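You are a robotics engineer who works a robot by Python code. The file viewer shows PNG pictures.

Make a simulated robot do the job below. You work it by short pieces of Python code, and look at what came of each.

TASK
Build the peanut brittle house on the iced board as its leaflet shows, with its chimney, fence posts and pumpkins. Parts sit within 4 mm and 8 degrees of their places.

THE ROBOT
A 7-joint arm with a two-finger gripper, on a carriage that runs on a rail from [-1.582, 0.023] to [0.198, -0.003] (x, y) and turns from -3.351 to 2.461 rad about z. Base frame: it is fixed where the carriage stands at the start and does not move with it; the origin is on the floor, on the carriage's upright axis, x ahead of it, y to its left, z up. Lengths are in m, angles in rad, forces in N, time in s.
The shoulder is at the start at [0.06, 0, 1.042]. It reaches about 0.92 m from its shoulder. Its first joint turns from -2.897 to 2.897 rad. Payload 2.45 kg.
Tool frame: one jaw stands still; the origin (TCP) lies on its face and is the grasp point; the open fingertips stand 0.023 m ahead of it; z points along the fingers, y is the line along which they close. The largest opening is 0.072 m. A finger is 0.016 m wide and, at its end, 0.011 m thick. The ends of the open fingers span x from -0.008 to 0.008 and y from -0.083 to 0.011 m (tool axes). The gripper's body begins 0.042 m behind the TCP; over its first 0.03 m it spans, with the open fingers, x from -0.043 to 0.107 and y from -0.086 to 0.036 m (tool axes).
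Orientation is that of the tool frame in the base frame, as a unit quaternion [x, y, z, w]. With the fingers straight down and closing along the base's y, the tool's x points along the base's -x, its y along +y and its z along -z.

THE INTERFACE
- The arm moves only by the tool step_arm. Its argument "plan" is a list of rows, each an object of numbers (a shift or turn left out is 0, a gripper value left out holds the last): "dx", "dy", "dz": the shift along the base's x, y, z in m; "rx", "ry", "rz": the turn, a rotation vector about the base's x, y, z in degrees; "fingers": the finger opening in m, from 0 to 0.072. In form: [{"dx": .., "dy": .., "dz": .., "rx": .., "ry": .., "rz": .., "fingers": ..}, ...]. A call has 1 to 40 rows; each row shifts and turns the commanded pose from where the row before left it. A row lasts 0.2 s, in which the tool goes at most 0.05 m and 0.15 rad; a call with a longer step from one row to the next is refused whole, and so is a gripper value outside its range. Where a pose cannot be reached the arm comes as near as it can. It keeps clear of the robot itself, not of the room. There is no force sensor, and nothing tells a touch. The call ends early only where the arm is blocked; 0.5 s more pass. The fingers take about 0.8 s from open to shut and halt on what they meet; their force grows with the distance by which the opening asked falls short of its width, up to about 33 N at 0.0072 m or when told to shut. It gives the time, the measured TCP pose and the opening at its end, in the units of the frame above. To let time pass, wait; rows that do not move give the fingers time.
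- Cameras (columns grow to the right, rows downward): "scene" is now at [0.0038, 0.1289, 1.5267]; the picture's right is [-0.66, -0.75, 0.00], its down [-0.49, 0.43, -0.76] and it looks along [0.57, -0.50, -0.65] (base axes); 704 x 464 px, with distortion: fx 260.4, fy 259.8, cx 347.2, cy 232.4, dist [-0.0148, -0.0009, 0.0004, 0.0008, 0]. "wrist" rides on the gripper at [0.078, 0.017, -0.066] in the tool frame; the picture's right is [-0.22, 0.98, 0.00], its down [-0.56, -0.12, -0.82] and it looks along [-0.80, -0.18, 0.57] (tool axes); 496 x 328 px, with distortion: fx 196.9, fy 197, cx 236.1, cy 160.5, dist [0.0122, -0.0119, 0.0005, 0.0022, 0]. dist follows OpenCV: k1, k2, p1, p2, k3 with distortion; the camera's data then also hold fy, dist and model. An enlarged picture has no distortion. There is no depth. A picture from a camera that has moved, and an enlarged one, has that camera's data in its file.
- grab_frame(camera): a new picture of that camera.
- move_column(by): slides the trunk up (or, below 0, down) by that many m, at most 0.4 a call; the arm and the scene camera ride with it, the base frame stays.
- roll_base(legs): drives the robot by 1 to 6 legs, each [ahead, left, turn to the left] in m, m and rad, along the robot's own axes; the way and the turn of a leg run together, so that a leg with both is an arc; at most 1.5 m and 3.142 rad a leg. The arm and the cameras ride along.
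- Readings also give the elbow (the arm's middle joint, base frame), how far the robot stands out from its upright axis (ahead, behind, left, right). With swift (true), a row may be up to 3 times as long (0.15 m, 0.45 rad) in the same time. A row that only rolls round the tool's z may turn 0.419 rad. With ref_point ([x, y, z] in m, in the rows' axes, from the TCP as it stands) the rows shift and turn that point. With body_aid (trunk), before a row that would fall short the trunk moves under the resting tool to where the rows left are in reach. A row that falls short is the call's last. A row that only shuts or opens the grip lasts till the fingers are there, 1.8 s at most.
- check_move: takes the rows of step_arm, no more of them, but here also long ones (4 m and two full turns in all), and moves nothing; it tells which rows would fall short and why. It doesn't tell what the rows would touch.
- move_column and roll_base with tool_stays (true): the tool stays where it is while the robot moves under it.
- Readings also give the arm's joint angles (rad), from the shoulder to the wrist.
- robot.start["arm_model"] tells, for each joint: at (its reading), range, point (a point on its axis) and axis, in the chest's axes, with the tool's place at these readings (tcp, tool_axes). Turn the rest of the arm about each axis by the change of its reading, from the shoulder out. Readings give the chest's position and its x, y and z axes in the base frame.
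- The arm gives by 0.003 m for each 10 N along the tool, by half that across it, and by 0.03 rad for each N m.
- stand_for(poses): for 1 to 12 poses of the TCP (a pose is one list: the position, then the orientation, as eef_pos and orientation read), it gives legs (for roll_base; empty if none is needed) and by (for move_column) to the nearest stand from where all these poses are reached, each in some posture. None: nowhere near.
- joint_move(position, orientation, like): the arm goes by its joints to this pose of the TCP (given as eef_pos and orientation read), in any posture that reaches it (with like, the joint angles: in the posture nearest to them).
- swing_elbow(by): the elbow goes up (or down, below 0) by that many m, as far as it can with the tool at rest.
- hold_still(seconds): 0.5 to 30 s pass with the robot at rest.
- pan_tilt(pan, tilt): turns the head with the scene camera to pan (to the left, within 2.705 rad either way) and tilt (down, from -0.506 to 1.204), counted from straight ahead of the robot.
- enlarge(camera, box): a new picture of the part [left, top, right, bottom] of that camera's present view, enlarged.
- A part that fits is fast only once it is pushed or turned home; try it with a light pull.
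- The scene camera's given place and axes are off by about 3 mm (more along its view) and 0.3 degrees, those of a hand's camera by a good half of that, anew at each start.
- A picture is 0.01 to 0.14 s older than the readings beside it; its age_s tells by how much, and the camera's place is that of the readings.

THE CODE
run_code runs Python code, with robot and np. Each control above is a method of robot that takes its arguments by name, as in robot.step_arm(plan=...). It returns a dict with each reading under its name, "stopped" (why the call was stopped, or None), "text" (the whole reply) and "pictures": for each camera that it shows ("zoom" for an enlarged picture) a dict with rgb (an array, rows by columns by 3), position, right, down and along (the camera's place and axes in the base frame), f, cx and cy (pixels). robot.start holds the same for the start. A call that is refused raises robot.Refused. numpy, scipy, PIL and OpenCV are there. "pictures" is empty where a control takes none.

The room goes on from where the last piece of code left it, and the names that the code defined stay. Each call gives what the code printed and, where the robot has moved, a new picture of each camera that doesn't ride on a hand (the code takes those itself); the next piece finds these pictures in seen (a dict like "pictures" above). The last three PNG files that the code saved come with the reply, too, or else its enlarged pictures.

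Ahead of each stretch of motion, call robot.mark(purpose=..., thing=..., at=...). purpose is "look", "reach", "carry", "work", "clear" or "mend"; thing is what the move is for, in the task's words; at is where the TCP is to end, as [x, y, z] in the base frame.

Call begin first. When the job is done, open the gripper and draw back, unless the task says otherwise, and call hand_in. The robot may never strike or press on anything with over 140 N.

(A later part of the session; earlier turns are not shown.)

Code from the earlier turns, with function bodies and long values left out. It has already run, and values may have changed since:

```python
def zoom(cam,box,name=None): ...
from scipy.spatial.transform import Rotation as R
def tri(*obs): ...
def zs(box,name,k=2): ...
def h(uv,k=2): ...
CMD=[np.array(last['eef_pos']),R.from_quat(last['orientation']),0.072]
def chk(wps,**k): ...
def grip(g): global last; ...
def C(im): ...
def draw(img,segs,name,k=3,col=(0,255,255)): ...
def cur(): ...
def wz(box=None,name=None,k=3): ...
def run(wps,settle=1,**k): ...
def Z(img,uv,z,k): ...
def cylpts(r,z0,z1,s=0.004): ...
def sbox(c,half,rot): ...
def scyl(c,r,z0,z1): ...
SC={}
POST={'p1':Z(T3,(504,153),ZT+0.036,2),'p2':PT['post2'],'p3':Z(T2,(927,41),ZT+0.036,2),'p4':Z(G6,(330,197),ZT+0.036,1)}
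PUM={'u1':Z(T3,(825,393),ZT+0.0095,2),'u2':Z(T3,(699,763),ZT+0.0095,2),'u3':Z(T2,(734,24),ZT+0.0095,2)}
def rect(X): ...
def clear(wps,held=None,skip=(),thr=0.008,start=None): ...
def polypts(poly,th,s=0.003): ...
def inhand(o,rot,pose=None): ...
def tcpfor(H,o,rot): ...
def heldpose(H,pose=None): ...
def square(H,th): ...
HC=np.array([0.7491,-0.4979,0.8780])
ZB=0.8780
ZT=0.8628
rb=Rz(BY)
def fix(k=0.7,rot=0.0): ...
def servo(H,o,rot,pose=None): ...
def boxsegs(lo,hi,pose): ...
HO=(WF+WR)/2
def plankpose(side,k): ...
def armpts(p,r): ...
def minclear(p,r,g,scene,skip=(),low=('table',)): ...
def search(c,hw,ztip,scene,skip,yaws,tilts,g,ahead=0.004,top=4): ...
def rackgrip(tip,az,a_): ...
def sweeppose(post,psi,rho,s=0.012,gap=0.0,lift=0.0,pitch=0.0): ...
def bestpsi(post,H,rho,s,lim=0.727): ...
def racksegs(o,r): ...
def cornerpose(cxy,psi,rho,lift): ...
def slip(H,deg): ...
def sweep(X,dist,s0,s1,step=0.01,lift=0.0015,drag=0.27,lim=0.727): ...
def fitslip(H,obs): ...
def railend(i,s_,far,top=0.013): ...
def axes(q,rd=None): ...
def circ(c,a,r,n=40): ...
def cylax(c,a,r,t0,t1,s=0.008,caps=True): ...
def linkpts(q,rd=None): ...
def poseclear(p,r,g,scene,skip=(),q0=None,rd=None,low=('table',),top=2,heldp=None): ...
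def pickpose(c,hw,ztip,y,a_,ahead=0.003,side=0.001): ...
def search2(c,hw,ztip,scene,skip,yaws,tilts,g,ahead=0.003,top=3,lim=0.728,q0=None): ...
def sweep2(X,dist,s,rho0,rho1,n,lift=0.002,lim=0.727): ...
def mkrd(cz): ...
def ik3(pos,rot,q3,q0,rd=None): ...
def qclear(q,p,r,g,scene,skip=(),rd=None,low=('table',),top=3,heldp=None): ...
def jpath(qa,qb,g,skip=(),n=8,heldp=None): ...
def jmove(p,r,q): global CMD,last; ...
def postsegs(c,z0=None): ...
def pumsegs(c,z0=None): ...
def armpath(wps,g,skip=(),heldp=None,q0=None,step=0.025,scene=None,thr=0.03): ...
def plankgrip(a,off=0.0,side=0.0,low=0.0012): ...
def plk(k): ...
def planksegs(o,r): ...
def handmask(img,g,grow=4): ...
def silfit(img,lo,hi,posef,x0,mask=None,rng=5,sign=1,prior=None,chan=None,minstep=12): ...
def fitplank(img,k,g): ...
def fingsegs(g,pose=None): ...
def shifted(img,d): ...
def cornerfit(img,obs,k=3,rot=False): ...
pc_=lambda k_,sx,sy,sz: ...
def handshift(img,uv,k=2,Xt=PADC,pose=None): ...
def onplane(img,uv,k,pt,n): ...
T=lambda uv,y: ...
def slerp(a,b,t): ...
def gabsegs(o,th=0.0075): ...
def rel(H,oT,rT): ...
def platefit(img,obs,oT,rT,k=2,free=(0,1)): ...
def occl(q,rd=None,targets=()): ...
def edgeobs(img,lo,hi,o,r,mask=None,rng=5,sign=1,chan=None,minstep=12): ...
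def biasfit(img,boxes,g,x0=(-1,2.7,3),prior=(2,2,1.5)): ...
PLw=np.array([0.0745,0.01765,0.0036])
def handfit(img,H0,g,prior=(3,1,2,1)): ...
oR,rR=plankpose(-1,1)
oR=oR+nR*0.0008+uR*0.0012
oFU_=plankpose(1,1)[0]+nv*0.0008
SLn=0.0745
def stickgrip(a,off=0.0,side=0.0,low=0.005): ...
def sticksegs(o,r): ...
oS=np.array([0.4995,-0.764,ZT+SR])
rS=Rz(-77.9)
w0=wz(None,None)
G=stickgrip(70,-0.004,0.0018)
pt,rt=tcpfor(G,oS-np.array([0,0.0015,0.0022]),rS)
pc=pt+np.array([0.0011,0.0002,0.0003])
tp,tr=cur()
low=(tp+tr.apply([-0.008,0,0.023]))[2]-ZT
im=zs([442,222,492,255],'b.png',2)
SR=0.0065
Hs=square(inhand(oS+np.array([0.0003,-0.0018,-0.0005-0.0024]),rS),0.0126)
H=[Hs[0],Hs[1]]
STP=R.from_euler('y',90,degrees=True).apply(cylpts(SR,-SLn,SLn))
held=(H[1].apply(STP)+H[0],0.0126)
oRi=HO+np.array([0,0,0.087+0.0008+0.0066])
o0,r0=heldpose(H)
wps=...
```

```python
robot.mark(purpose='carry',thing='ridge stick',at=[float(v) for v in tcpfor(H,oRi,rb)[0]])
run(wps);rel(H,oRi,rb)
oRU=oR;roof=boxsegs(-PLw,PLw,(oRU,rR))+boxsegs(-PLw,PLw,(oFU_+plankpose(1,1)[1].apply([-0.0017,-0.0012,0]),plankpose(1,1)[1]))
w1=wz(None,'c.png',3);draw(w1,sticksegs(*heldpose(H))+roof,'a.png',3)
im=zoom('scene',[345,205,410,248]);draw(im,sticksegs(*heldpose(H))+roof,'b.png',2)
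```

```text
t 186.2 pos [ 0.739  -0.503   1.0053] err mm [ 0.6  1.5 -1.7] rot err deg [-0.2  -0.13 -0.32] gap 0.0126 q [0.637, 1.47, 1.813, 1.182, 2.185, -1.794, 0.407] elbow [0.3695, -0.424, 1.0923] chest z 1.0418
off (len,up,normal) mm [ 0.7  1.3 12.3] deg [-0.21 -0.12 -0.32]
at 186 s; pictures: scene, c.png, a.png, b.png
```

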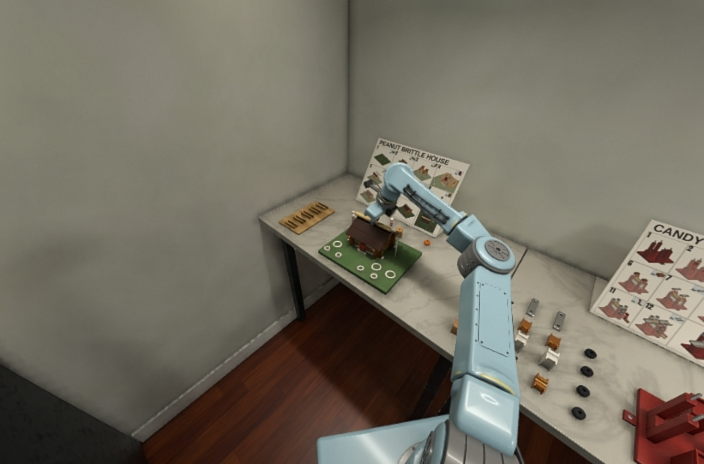

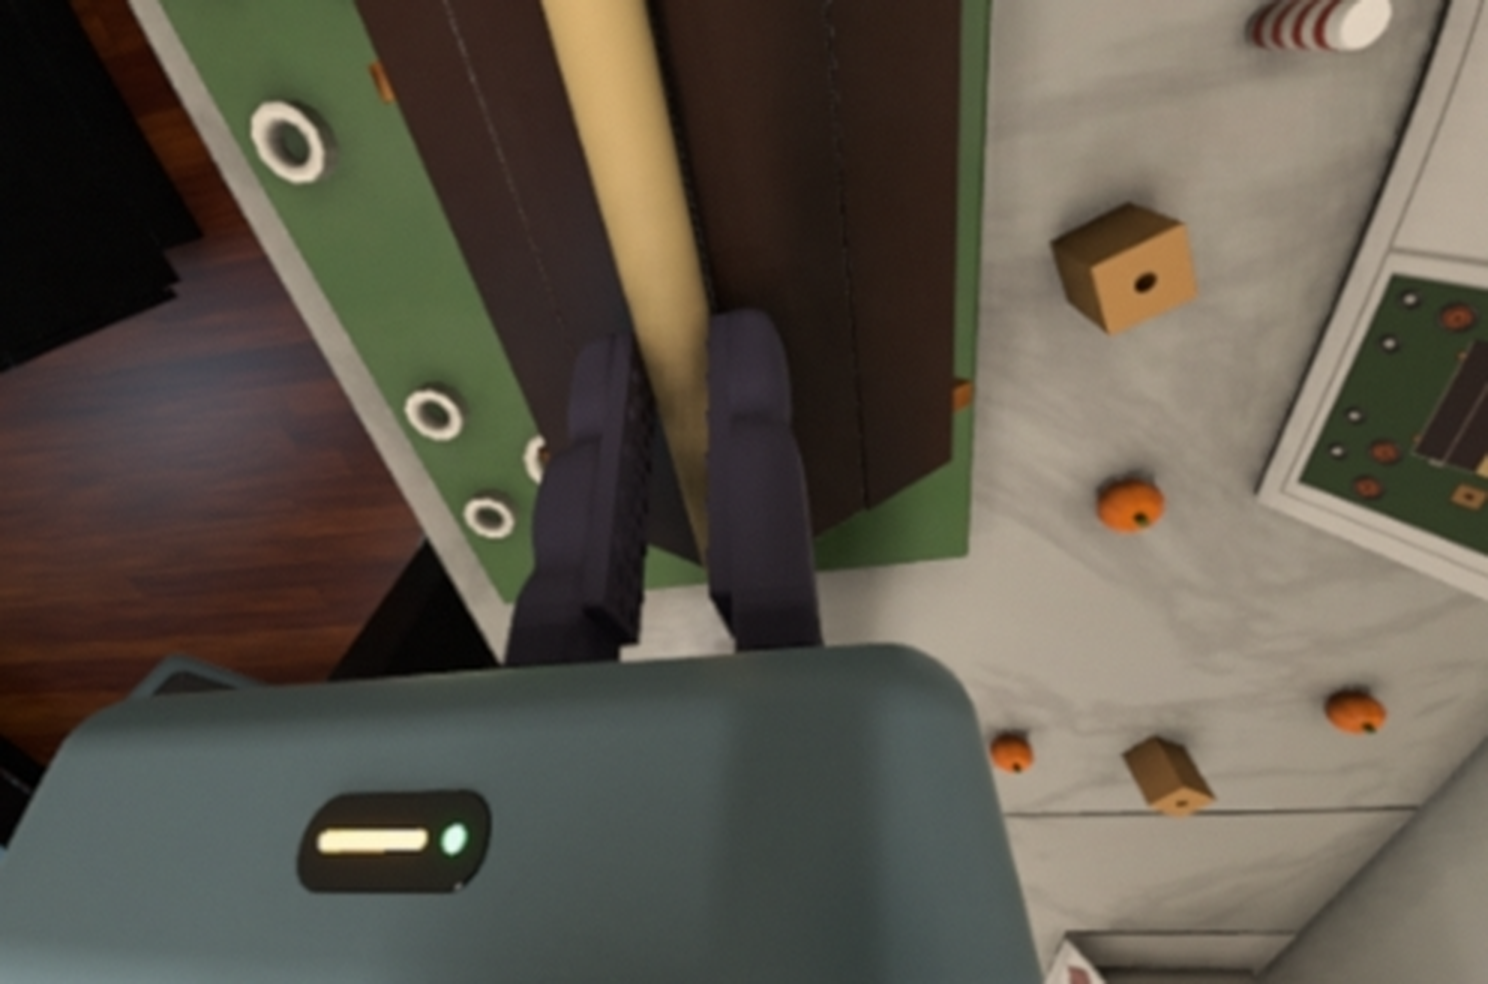

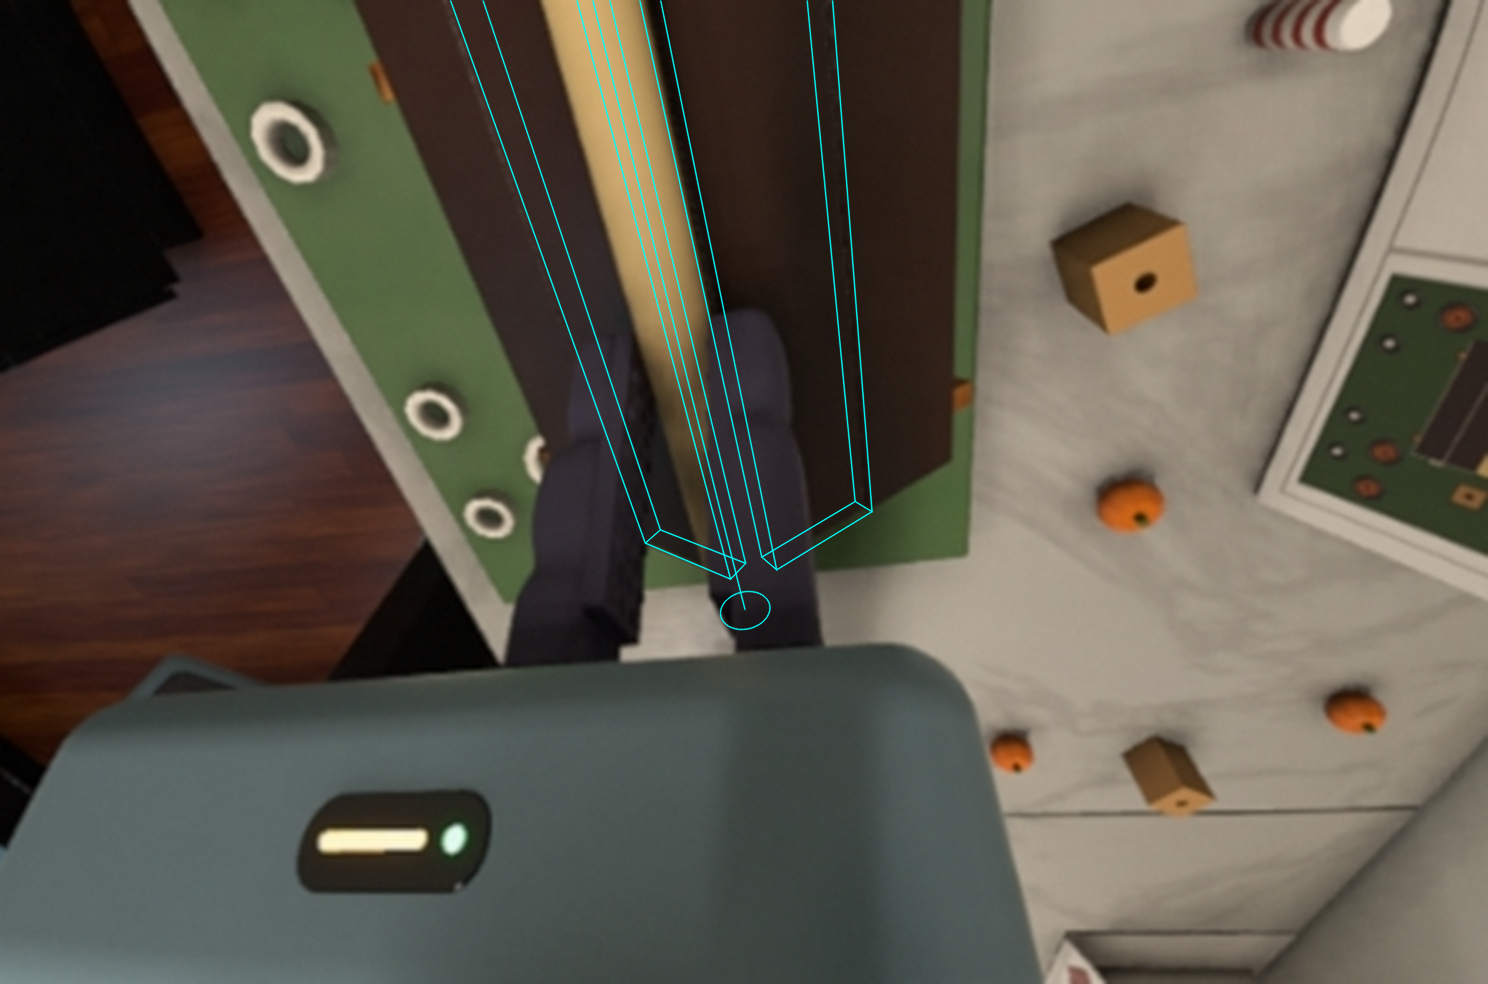

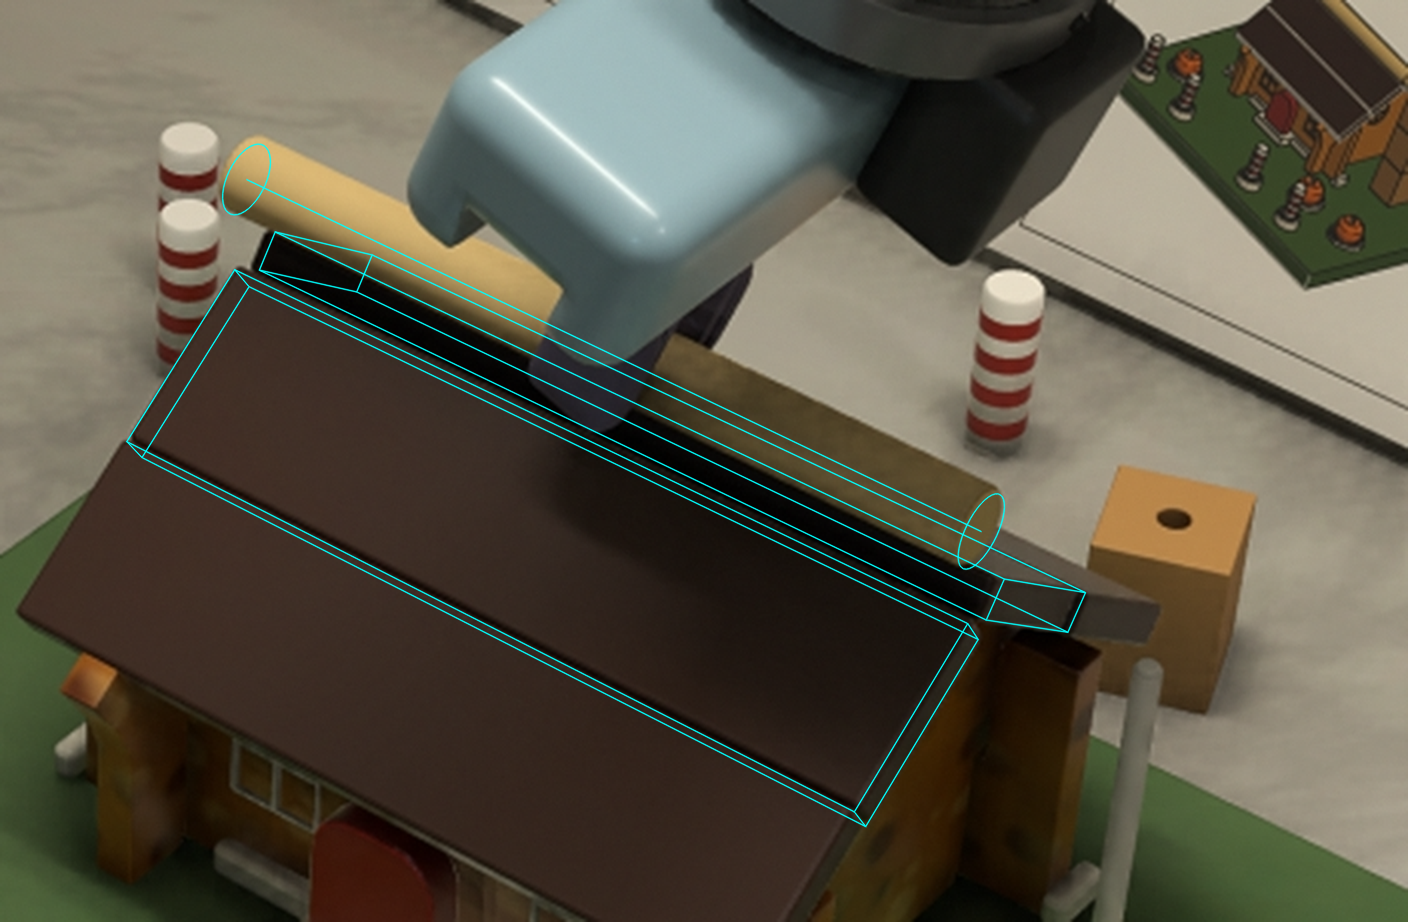

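```python
H[0]=H[0]+H[1].apply([0,0,0.0009])
run([(CMD[0]+np.array([-0.0005,-0.0003,-0.0105]),CMD[1],None,0.006)]);rel(H,oRi,rb)
w1=wz([150,20,310,127],'a.png',3)
im=zs([345,210,405,249],'c.png',2);draw(im,sticksegs(*heldpose(H))+sticksegs(oRi,rb),'b.png',2)
```

```text
t 187.0 pos [ 0.7382 -0.5047  0.9966] err mm [0.2 0.1 0.1] rot err deg [-0.13 -0.07  0.19] gap 0.0126 q [0.639, 1.482, 1.808, 1.183, 2.175, -1.784, 0.389] elbow [0.37, -0.4239, 1.0864] chest z 1.042
off (len,up,normal) mm [-0.3 -0.2  4.5] deg [-0.14 -0.06  0.19]
at 187 s; pictures: scene, a.png, c.png, b.png
```

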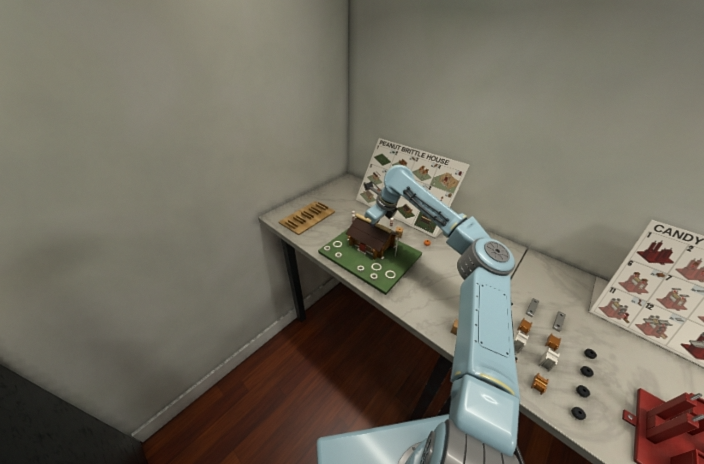

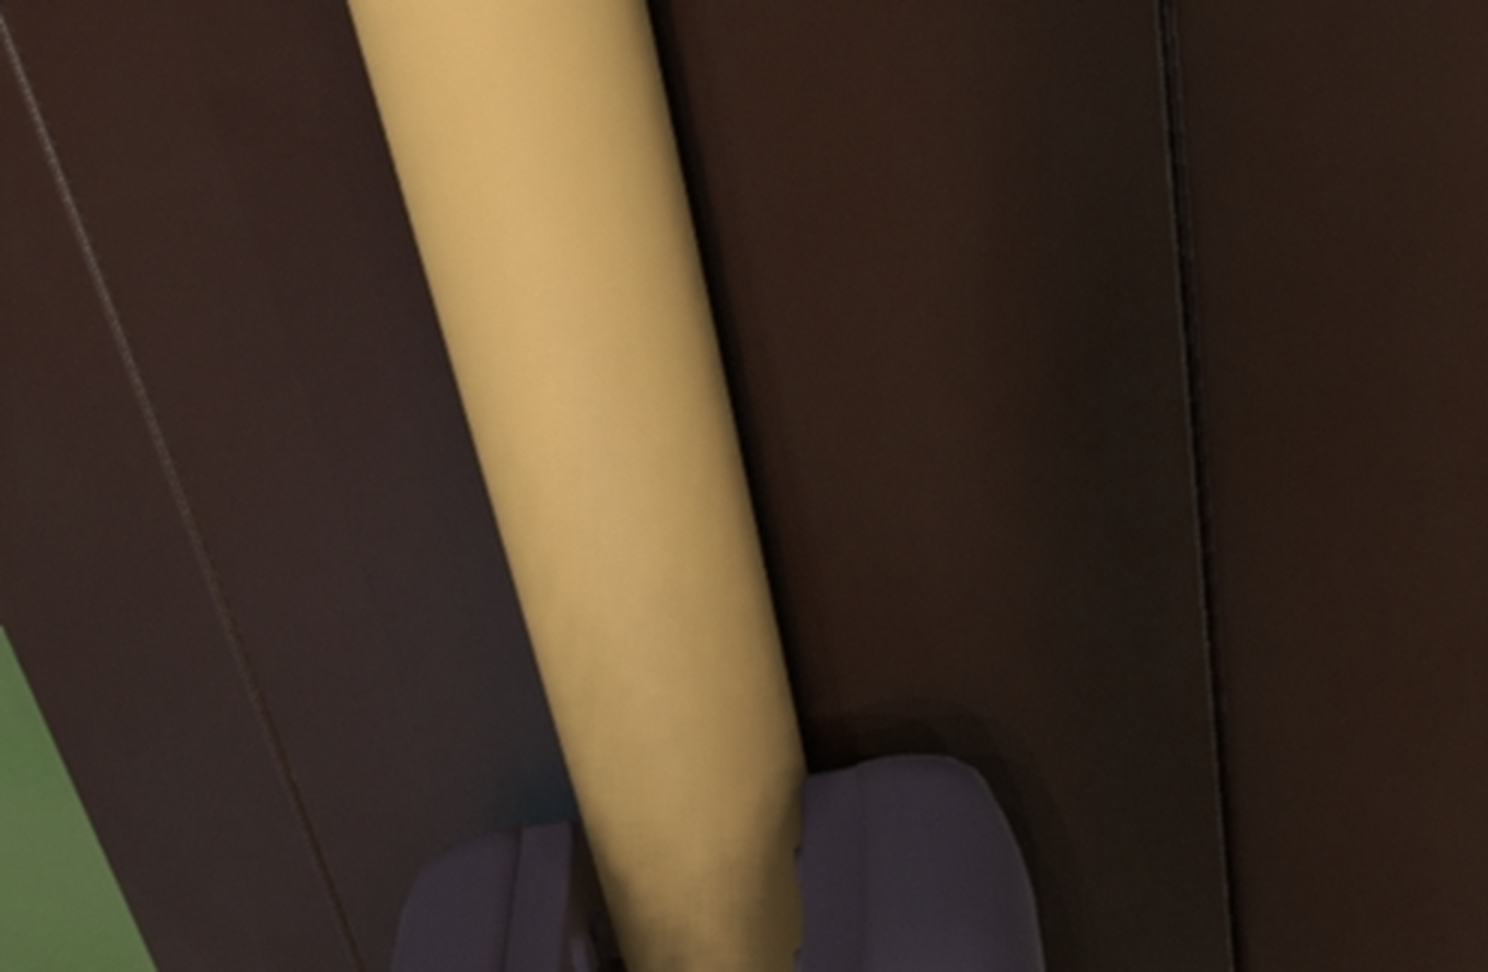

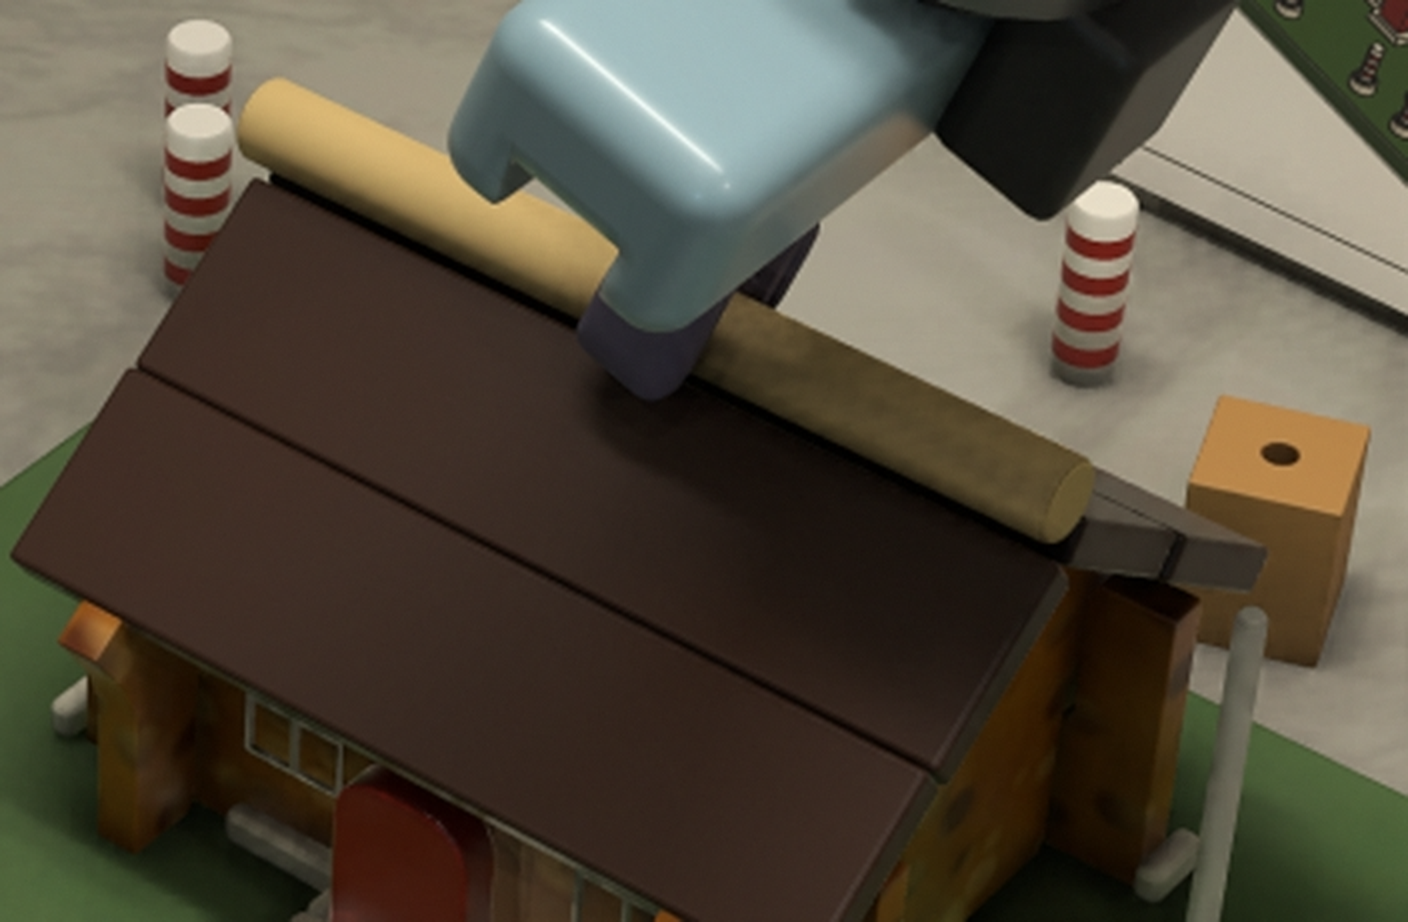

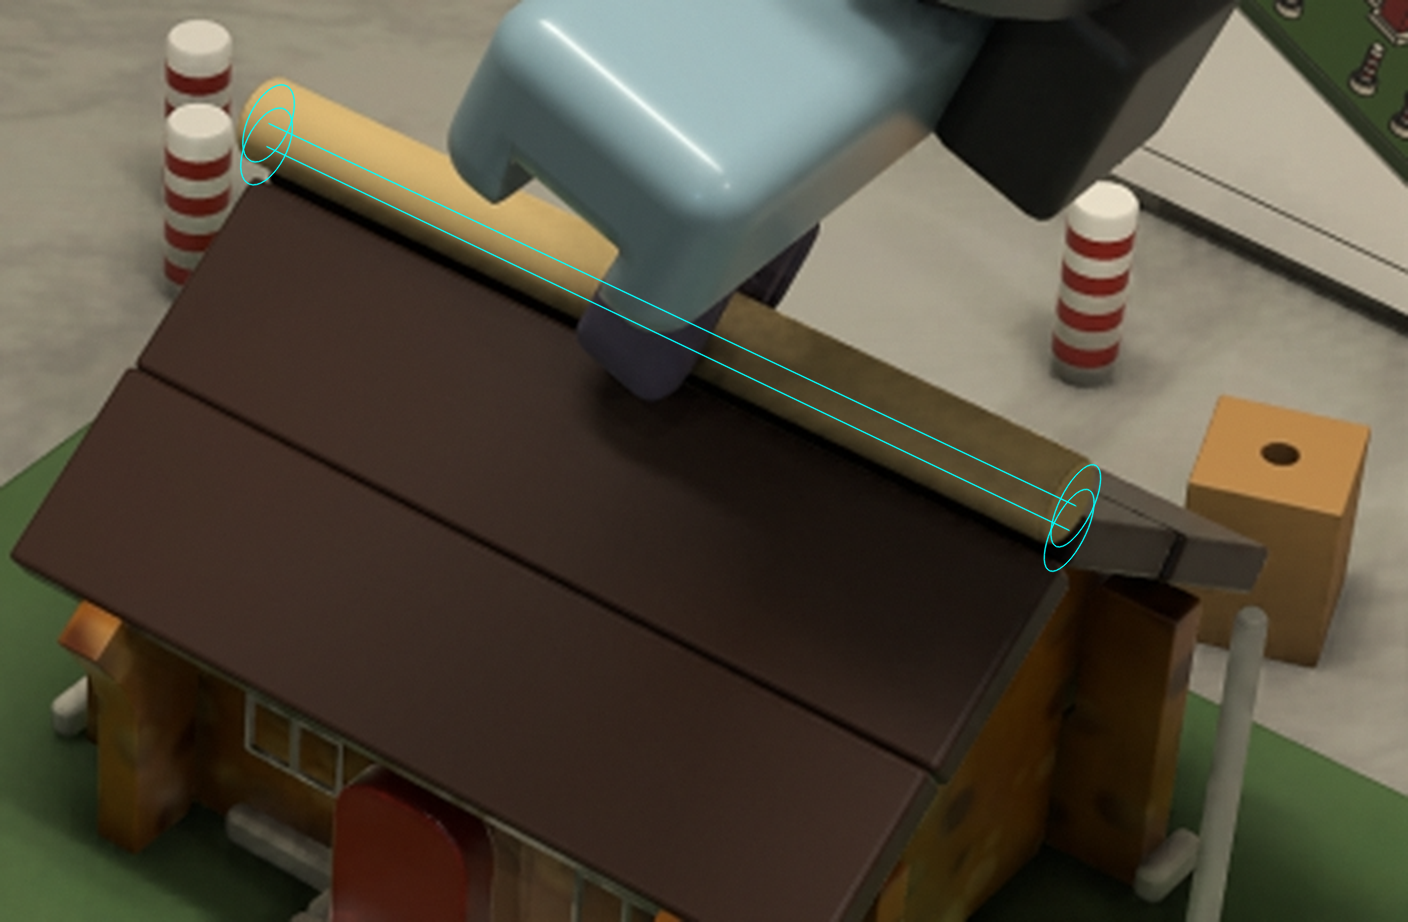

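```python
run([(CMD[0]+np.array([-0.0003,0.0006,-0.0029]),CMD[1],None,0.004)],settle=0)
robot.mark(purpose='clear',thing='ridge stick',at=[float(v) for v in CMD[0]+np.array([0,0,0.03])])
grip(0.021)
im0=zs([345,210,405,249],'c.png',2)
run([(CMD[0]+np.array([0,-0.003,0.008]),CMD[1],None,0.008),(CMD[0]+np.array([-0.004,-0.012,0.03]),CMD[1],0.038,0.022)])
w1=wz(None,'a.png',3)
im=zoom('scene',[345,210,405,249]);draw(im,sticksegs(oRi,rb),'b.png',2)
```

```text
t 187.6 pos [ 0.7372 -0.5041  0.9956] err mm [-0.4  0.1  2. ] rot err deg [-0.24 -0.14  0.18] gap 0.0126 q [0.646, 1.484, 1.806, 1.196, 2.171, -1.777, 0.391] elbow [0.3686, -0.4259, 1.0858] chest z 1.042
gap 0.0203 err mm [-1.1  0.1  1. ] rot err deg [-0.32 -0.2   0.13] None
t 189.5 pos [ 0.7324 -0.5144  1.0229] err mm [-1.3  1.8 -0.8] rot err deg [-0.18 -0.13  0.21] gap 0.0373 q [0.639, 1.435, 1.81, 1.131, 2.232, -1.812, 0.361] elbow [0.3697, -0.4199, 1.1072] chest z 1.0418
at 190 s; pictures: scene, c.png, a.png, b.png
```

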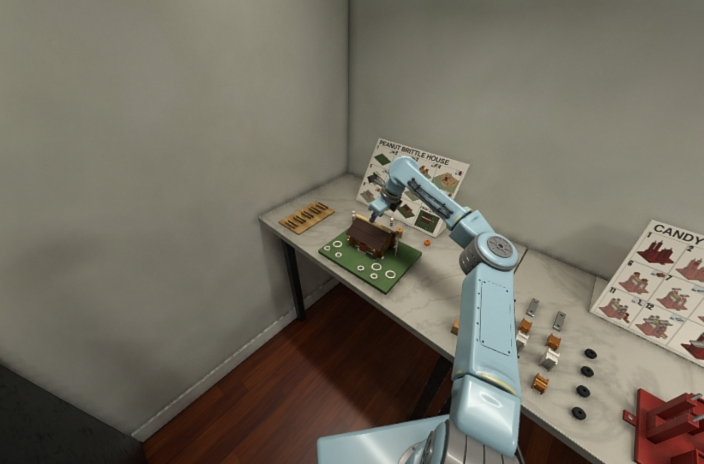

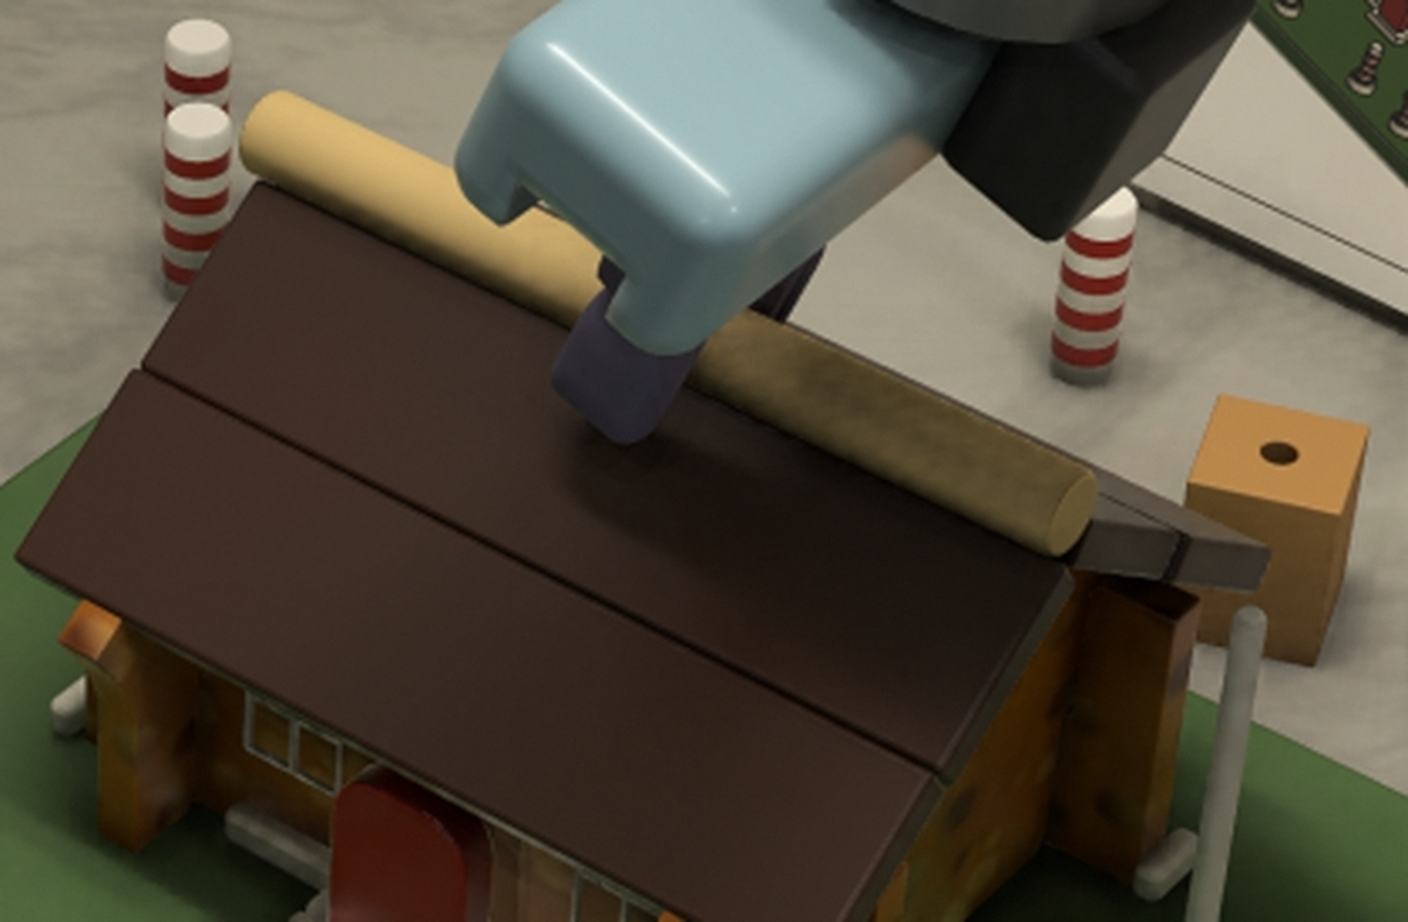

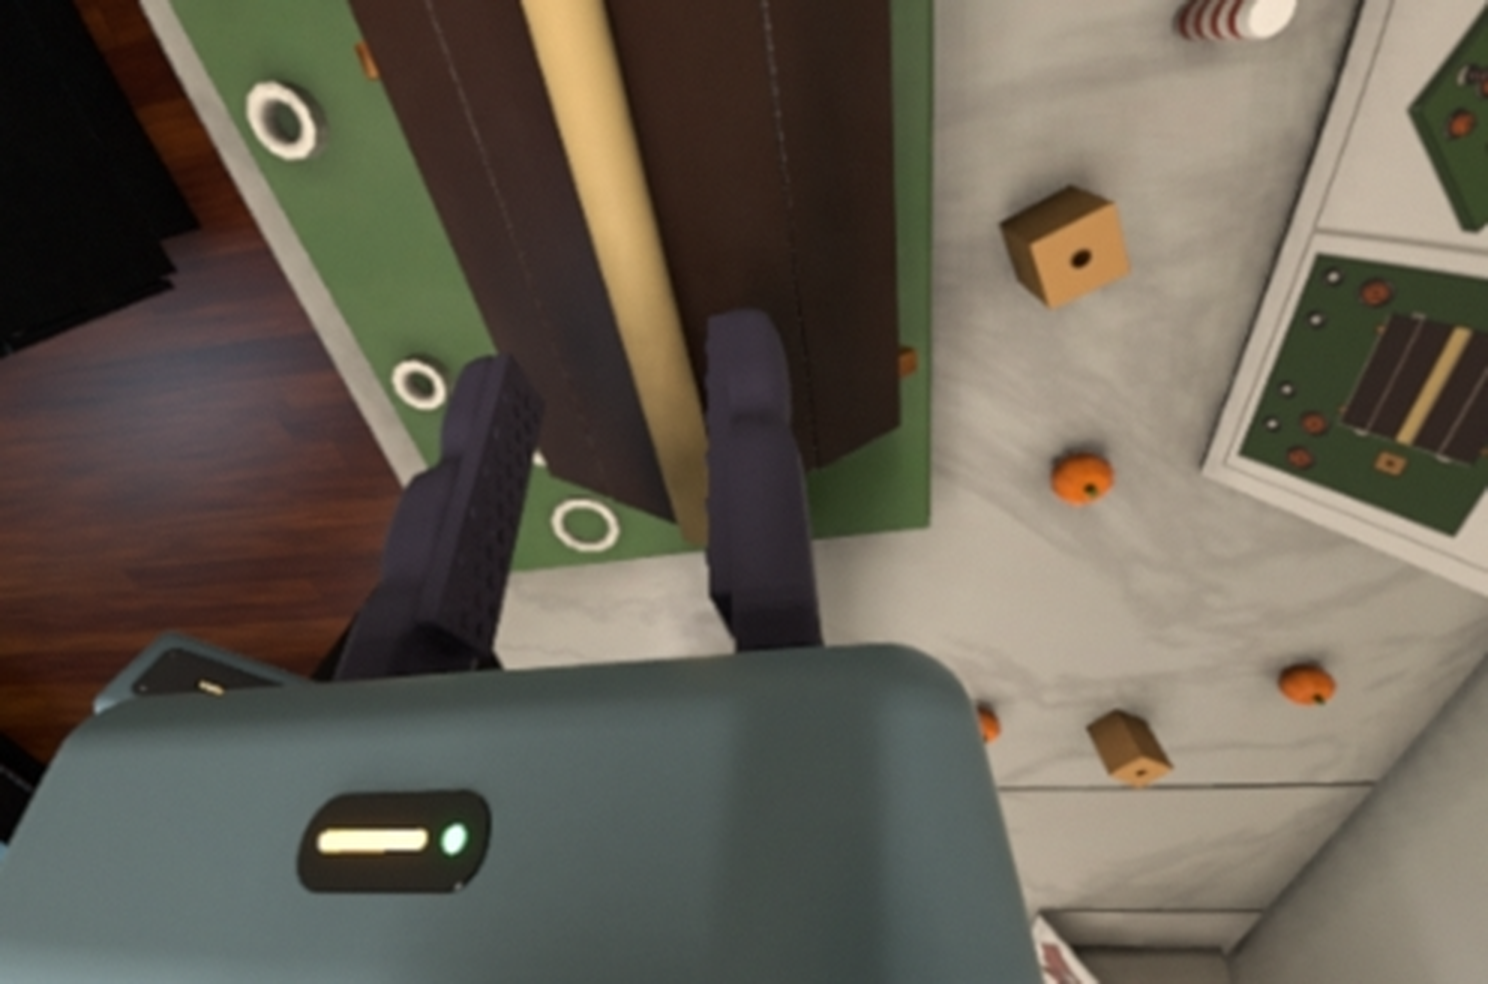

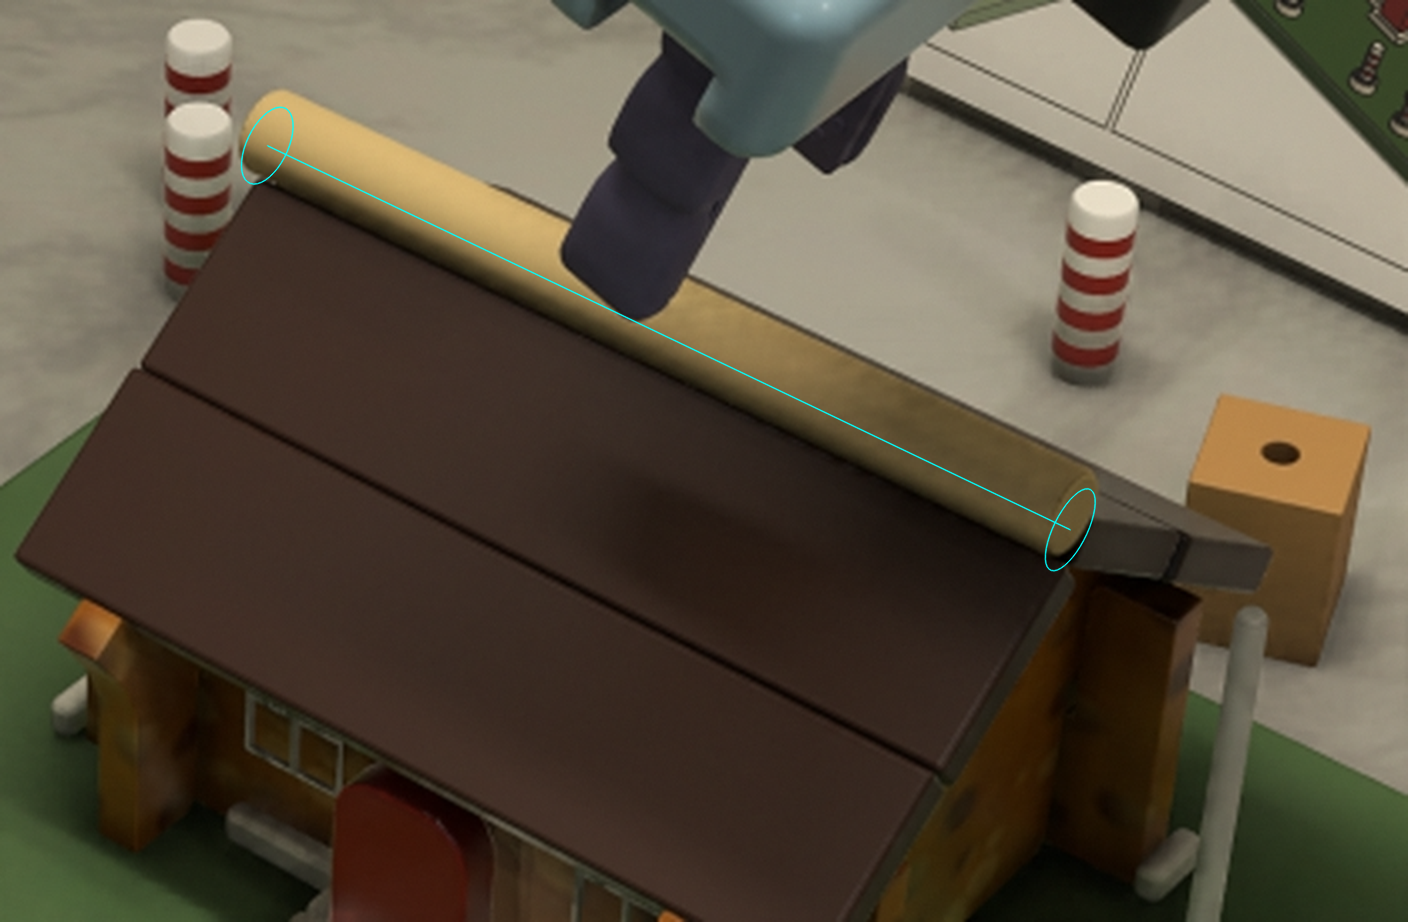

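```python
SC['ridge']=sbox(oRi+np.array([0,0,0.0025]),(0.0745,0.0066,0.0066),rb)
im=zs([338,210,410,272],'a.png',2)
imn=zs([372,232,408,268],'b.png',2);imf=zs([340,214,376,250],'c.png',2)
```

```text
at 190 s; pictures: a.png, b.png, c.png
```

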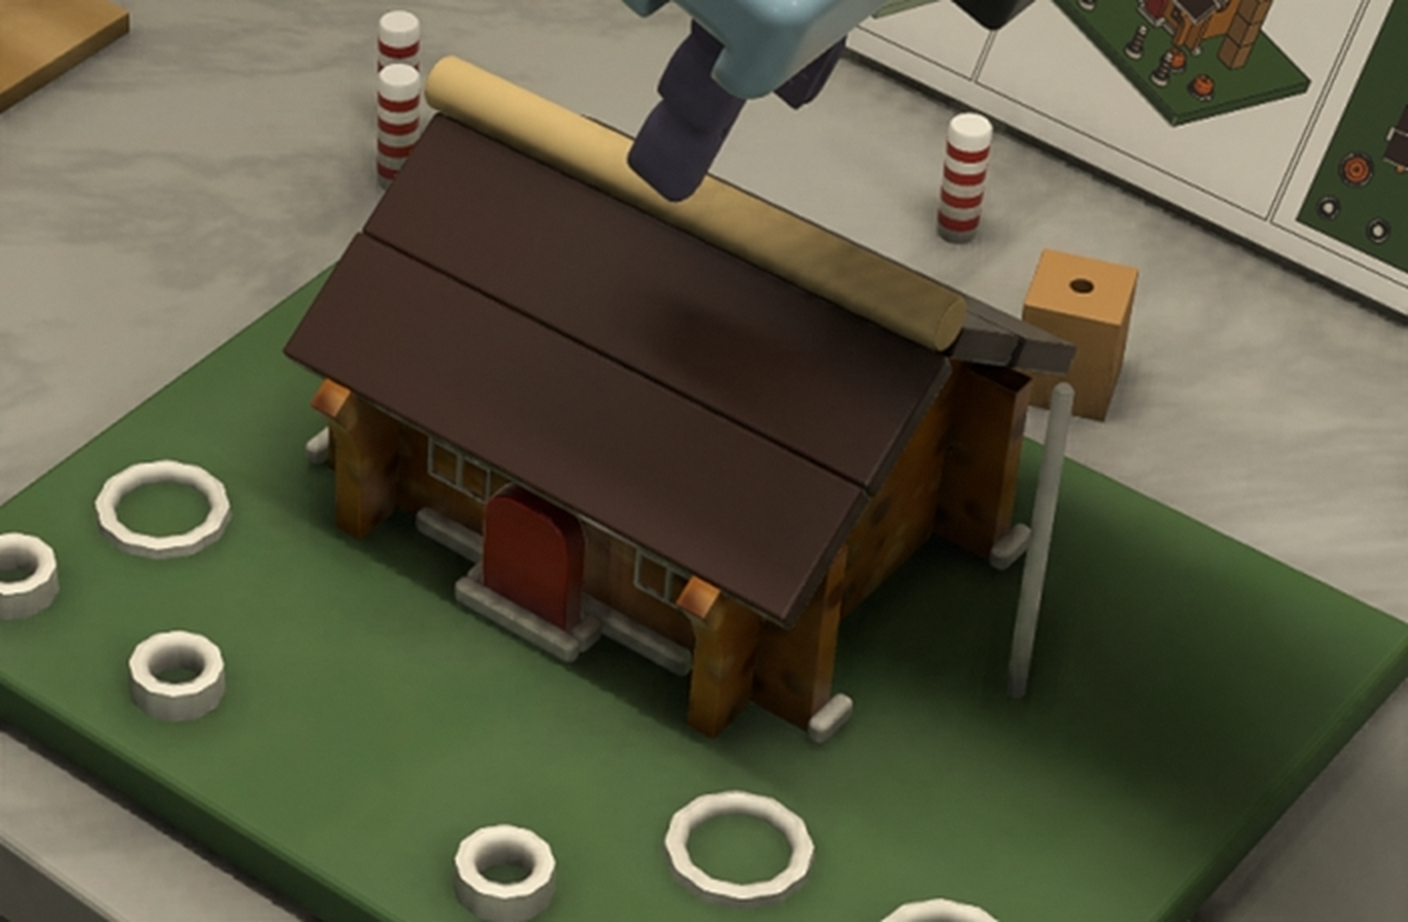

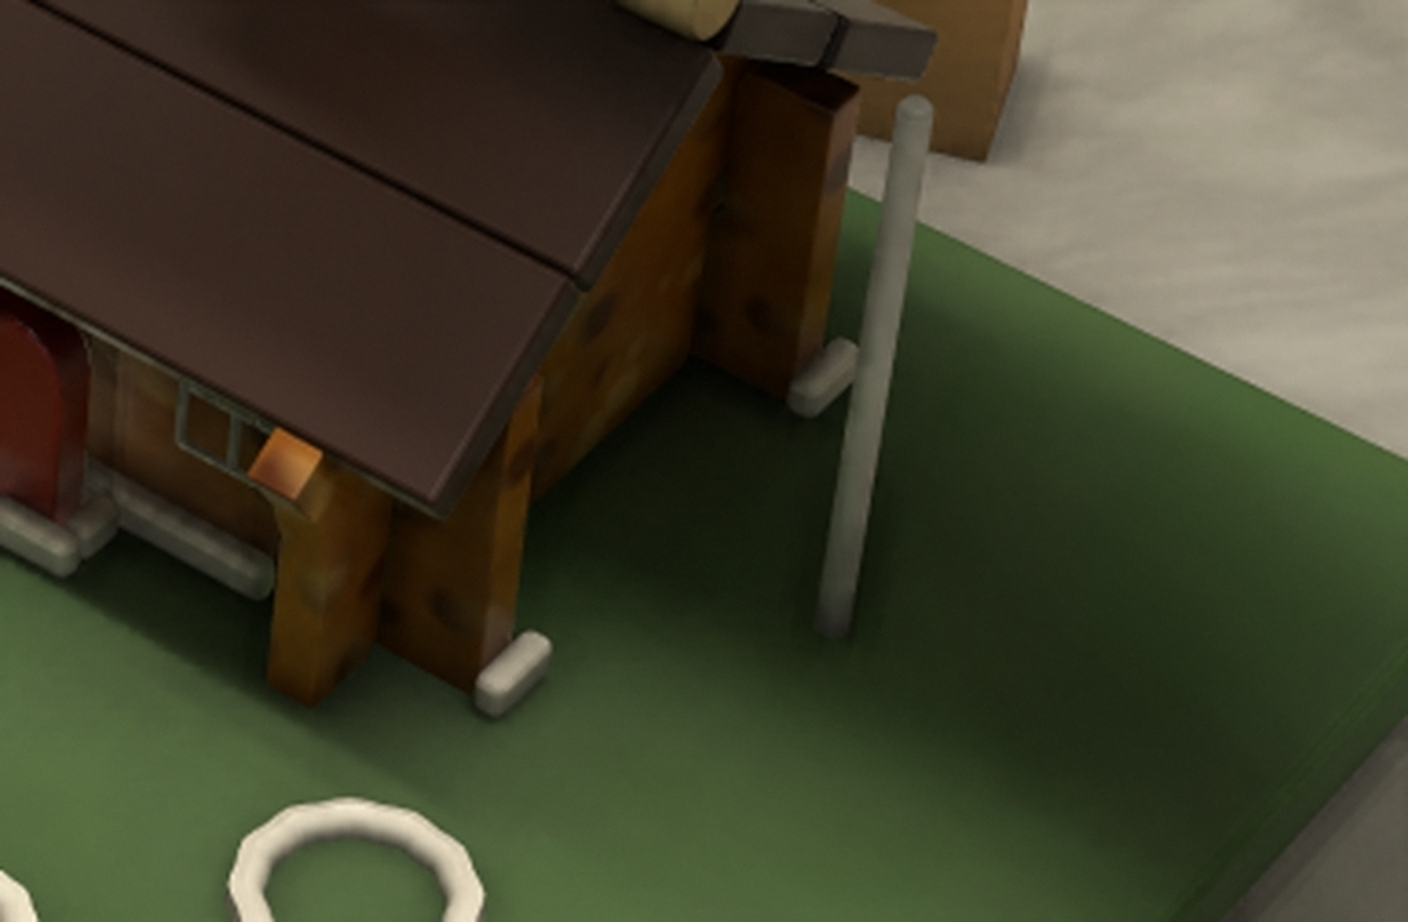

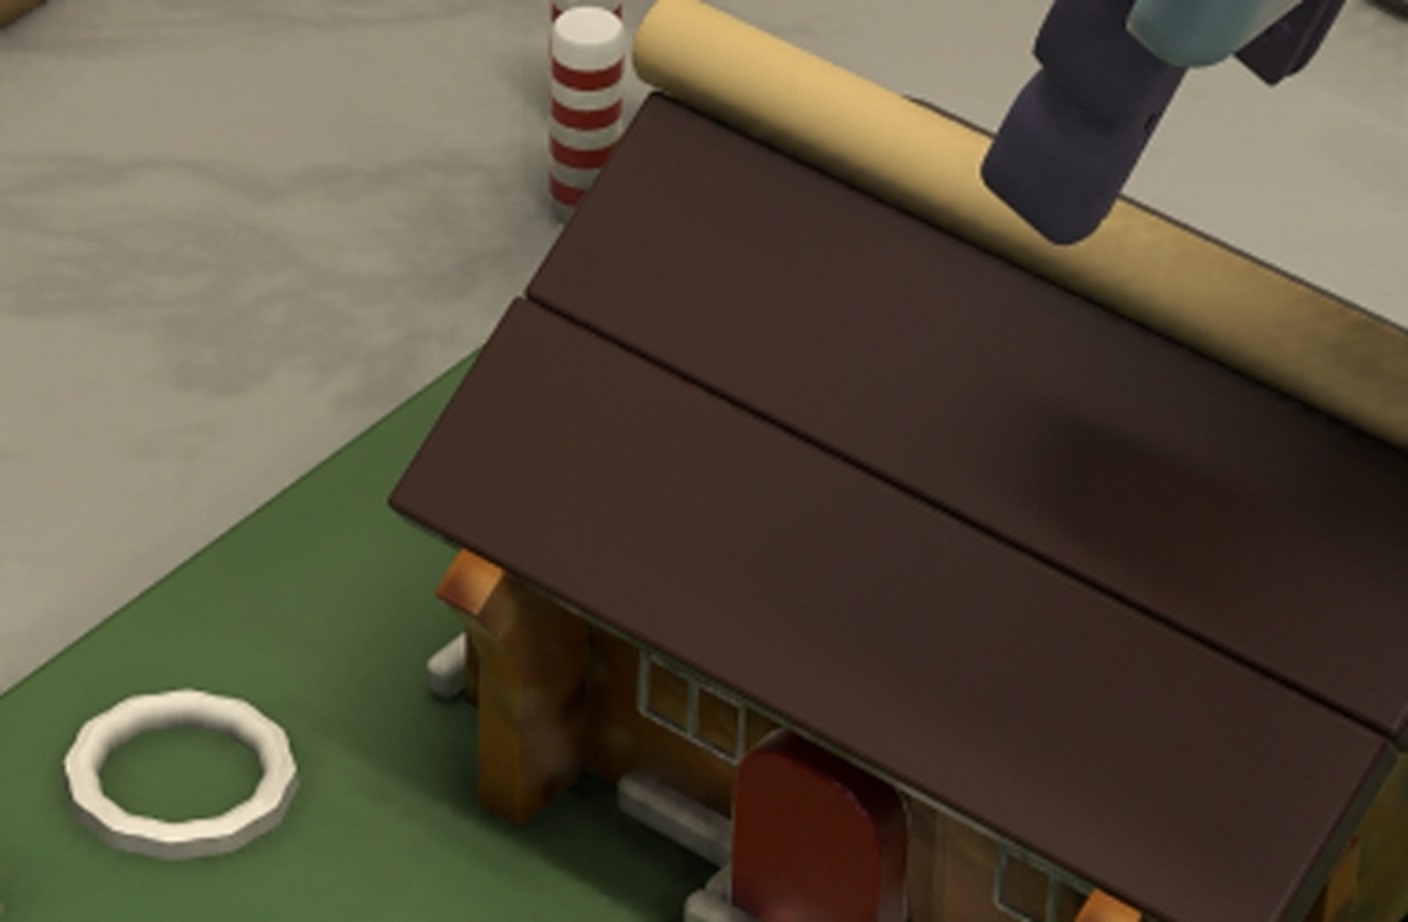

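```python
B_=lambda X:np.round(rb.inv().apply(X-HC)*1000,1)
rFp=plankpose(1,0)[1];nF=rFp.apply([0,0,1]);top=plankpose(1,0)[0]+nF*(0.0036+0.0008)
P2=lambda img,uv:B_(onplane(img,uv,2,top,nF))
print('beads',B_(Z(imf,(444,680),ZB+0.0025,2)),B_(Z(imn,(494,696),ZB+0.0025,2)),'pin foot',B_(Z(imn,(833,630),ZB,2)))
print('gable feet far',B_(Z(imf,(481,803),ZB,2)),B_(Z(imf,(517,826),ZB,2)),'near',B_(Z(imn,(269,685),ZB,2)),B_(Z(imn,(311,708),ZB,2)))
print('lips far',P2(imf,(464,549)),P2(imf,(503,570)),'near',P2(imn,(279,428)),P2(imn,(322,452)))
print('front lower',P2(imf,(387,503)),P2(imf,(519,297)),P2(imn,(435,503)),P2(imn,(568,286)))
print('front upper',P2(imf,(525,293)),P2(imf,(652,91)),P2(imn,(578,273)),P2(imn,(711,55)))
print('rings',B_(Z(im,(176,658),0.889,2)),B_(Z(im,(505,855),0.889,2)),'door rail',B_(Z(im,(465,586),ZB+0.004,2)),B_(Z(im,(570,648),ZB+0.004,2)))
```

```text
beads [78.4 43.9  2.5] [-77.6  43.7   2.5] pin foot [-105.1   -0.     0. ]
gable feet far [58.3 59.4  0. ] [51.1 59.9  0. ] near [-51.4  59.8   0. ] [-58.4  59.8   0. ]
lips far [57.8 64.3 51.7] [50.6 64.3 51.6] near [-52.2  64.3  51.7] [-59.3  64.4  51.6]
front lower [72.5 63.9 52. ] [72.1 35.1 72.4] [-76.7  63.5  52.2] [-77.   35.9  71.8]
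front upper [71.6 34.4 72.9] [71.6  6.1 93. ] [-77.2  34.2  73.1] [-77.4   6.3  92.9]
rings [ 49.4 130.4  11. ] [-50.1 130.4  11. ] door rail [17.1 59.7  4. ] [-16.1  60.6   4. ]
at 190 s; pictures: none, as the robot has not moved
```

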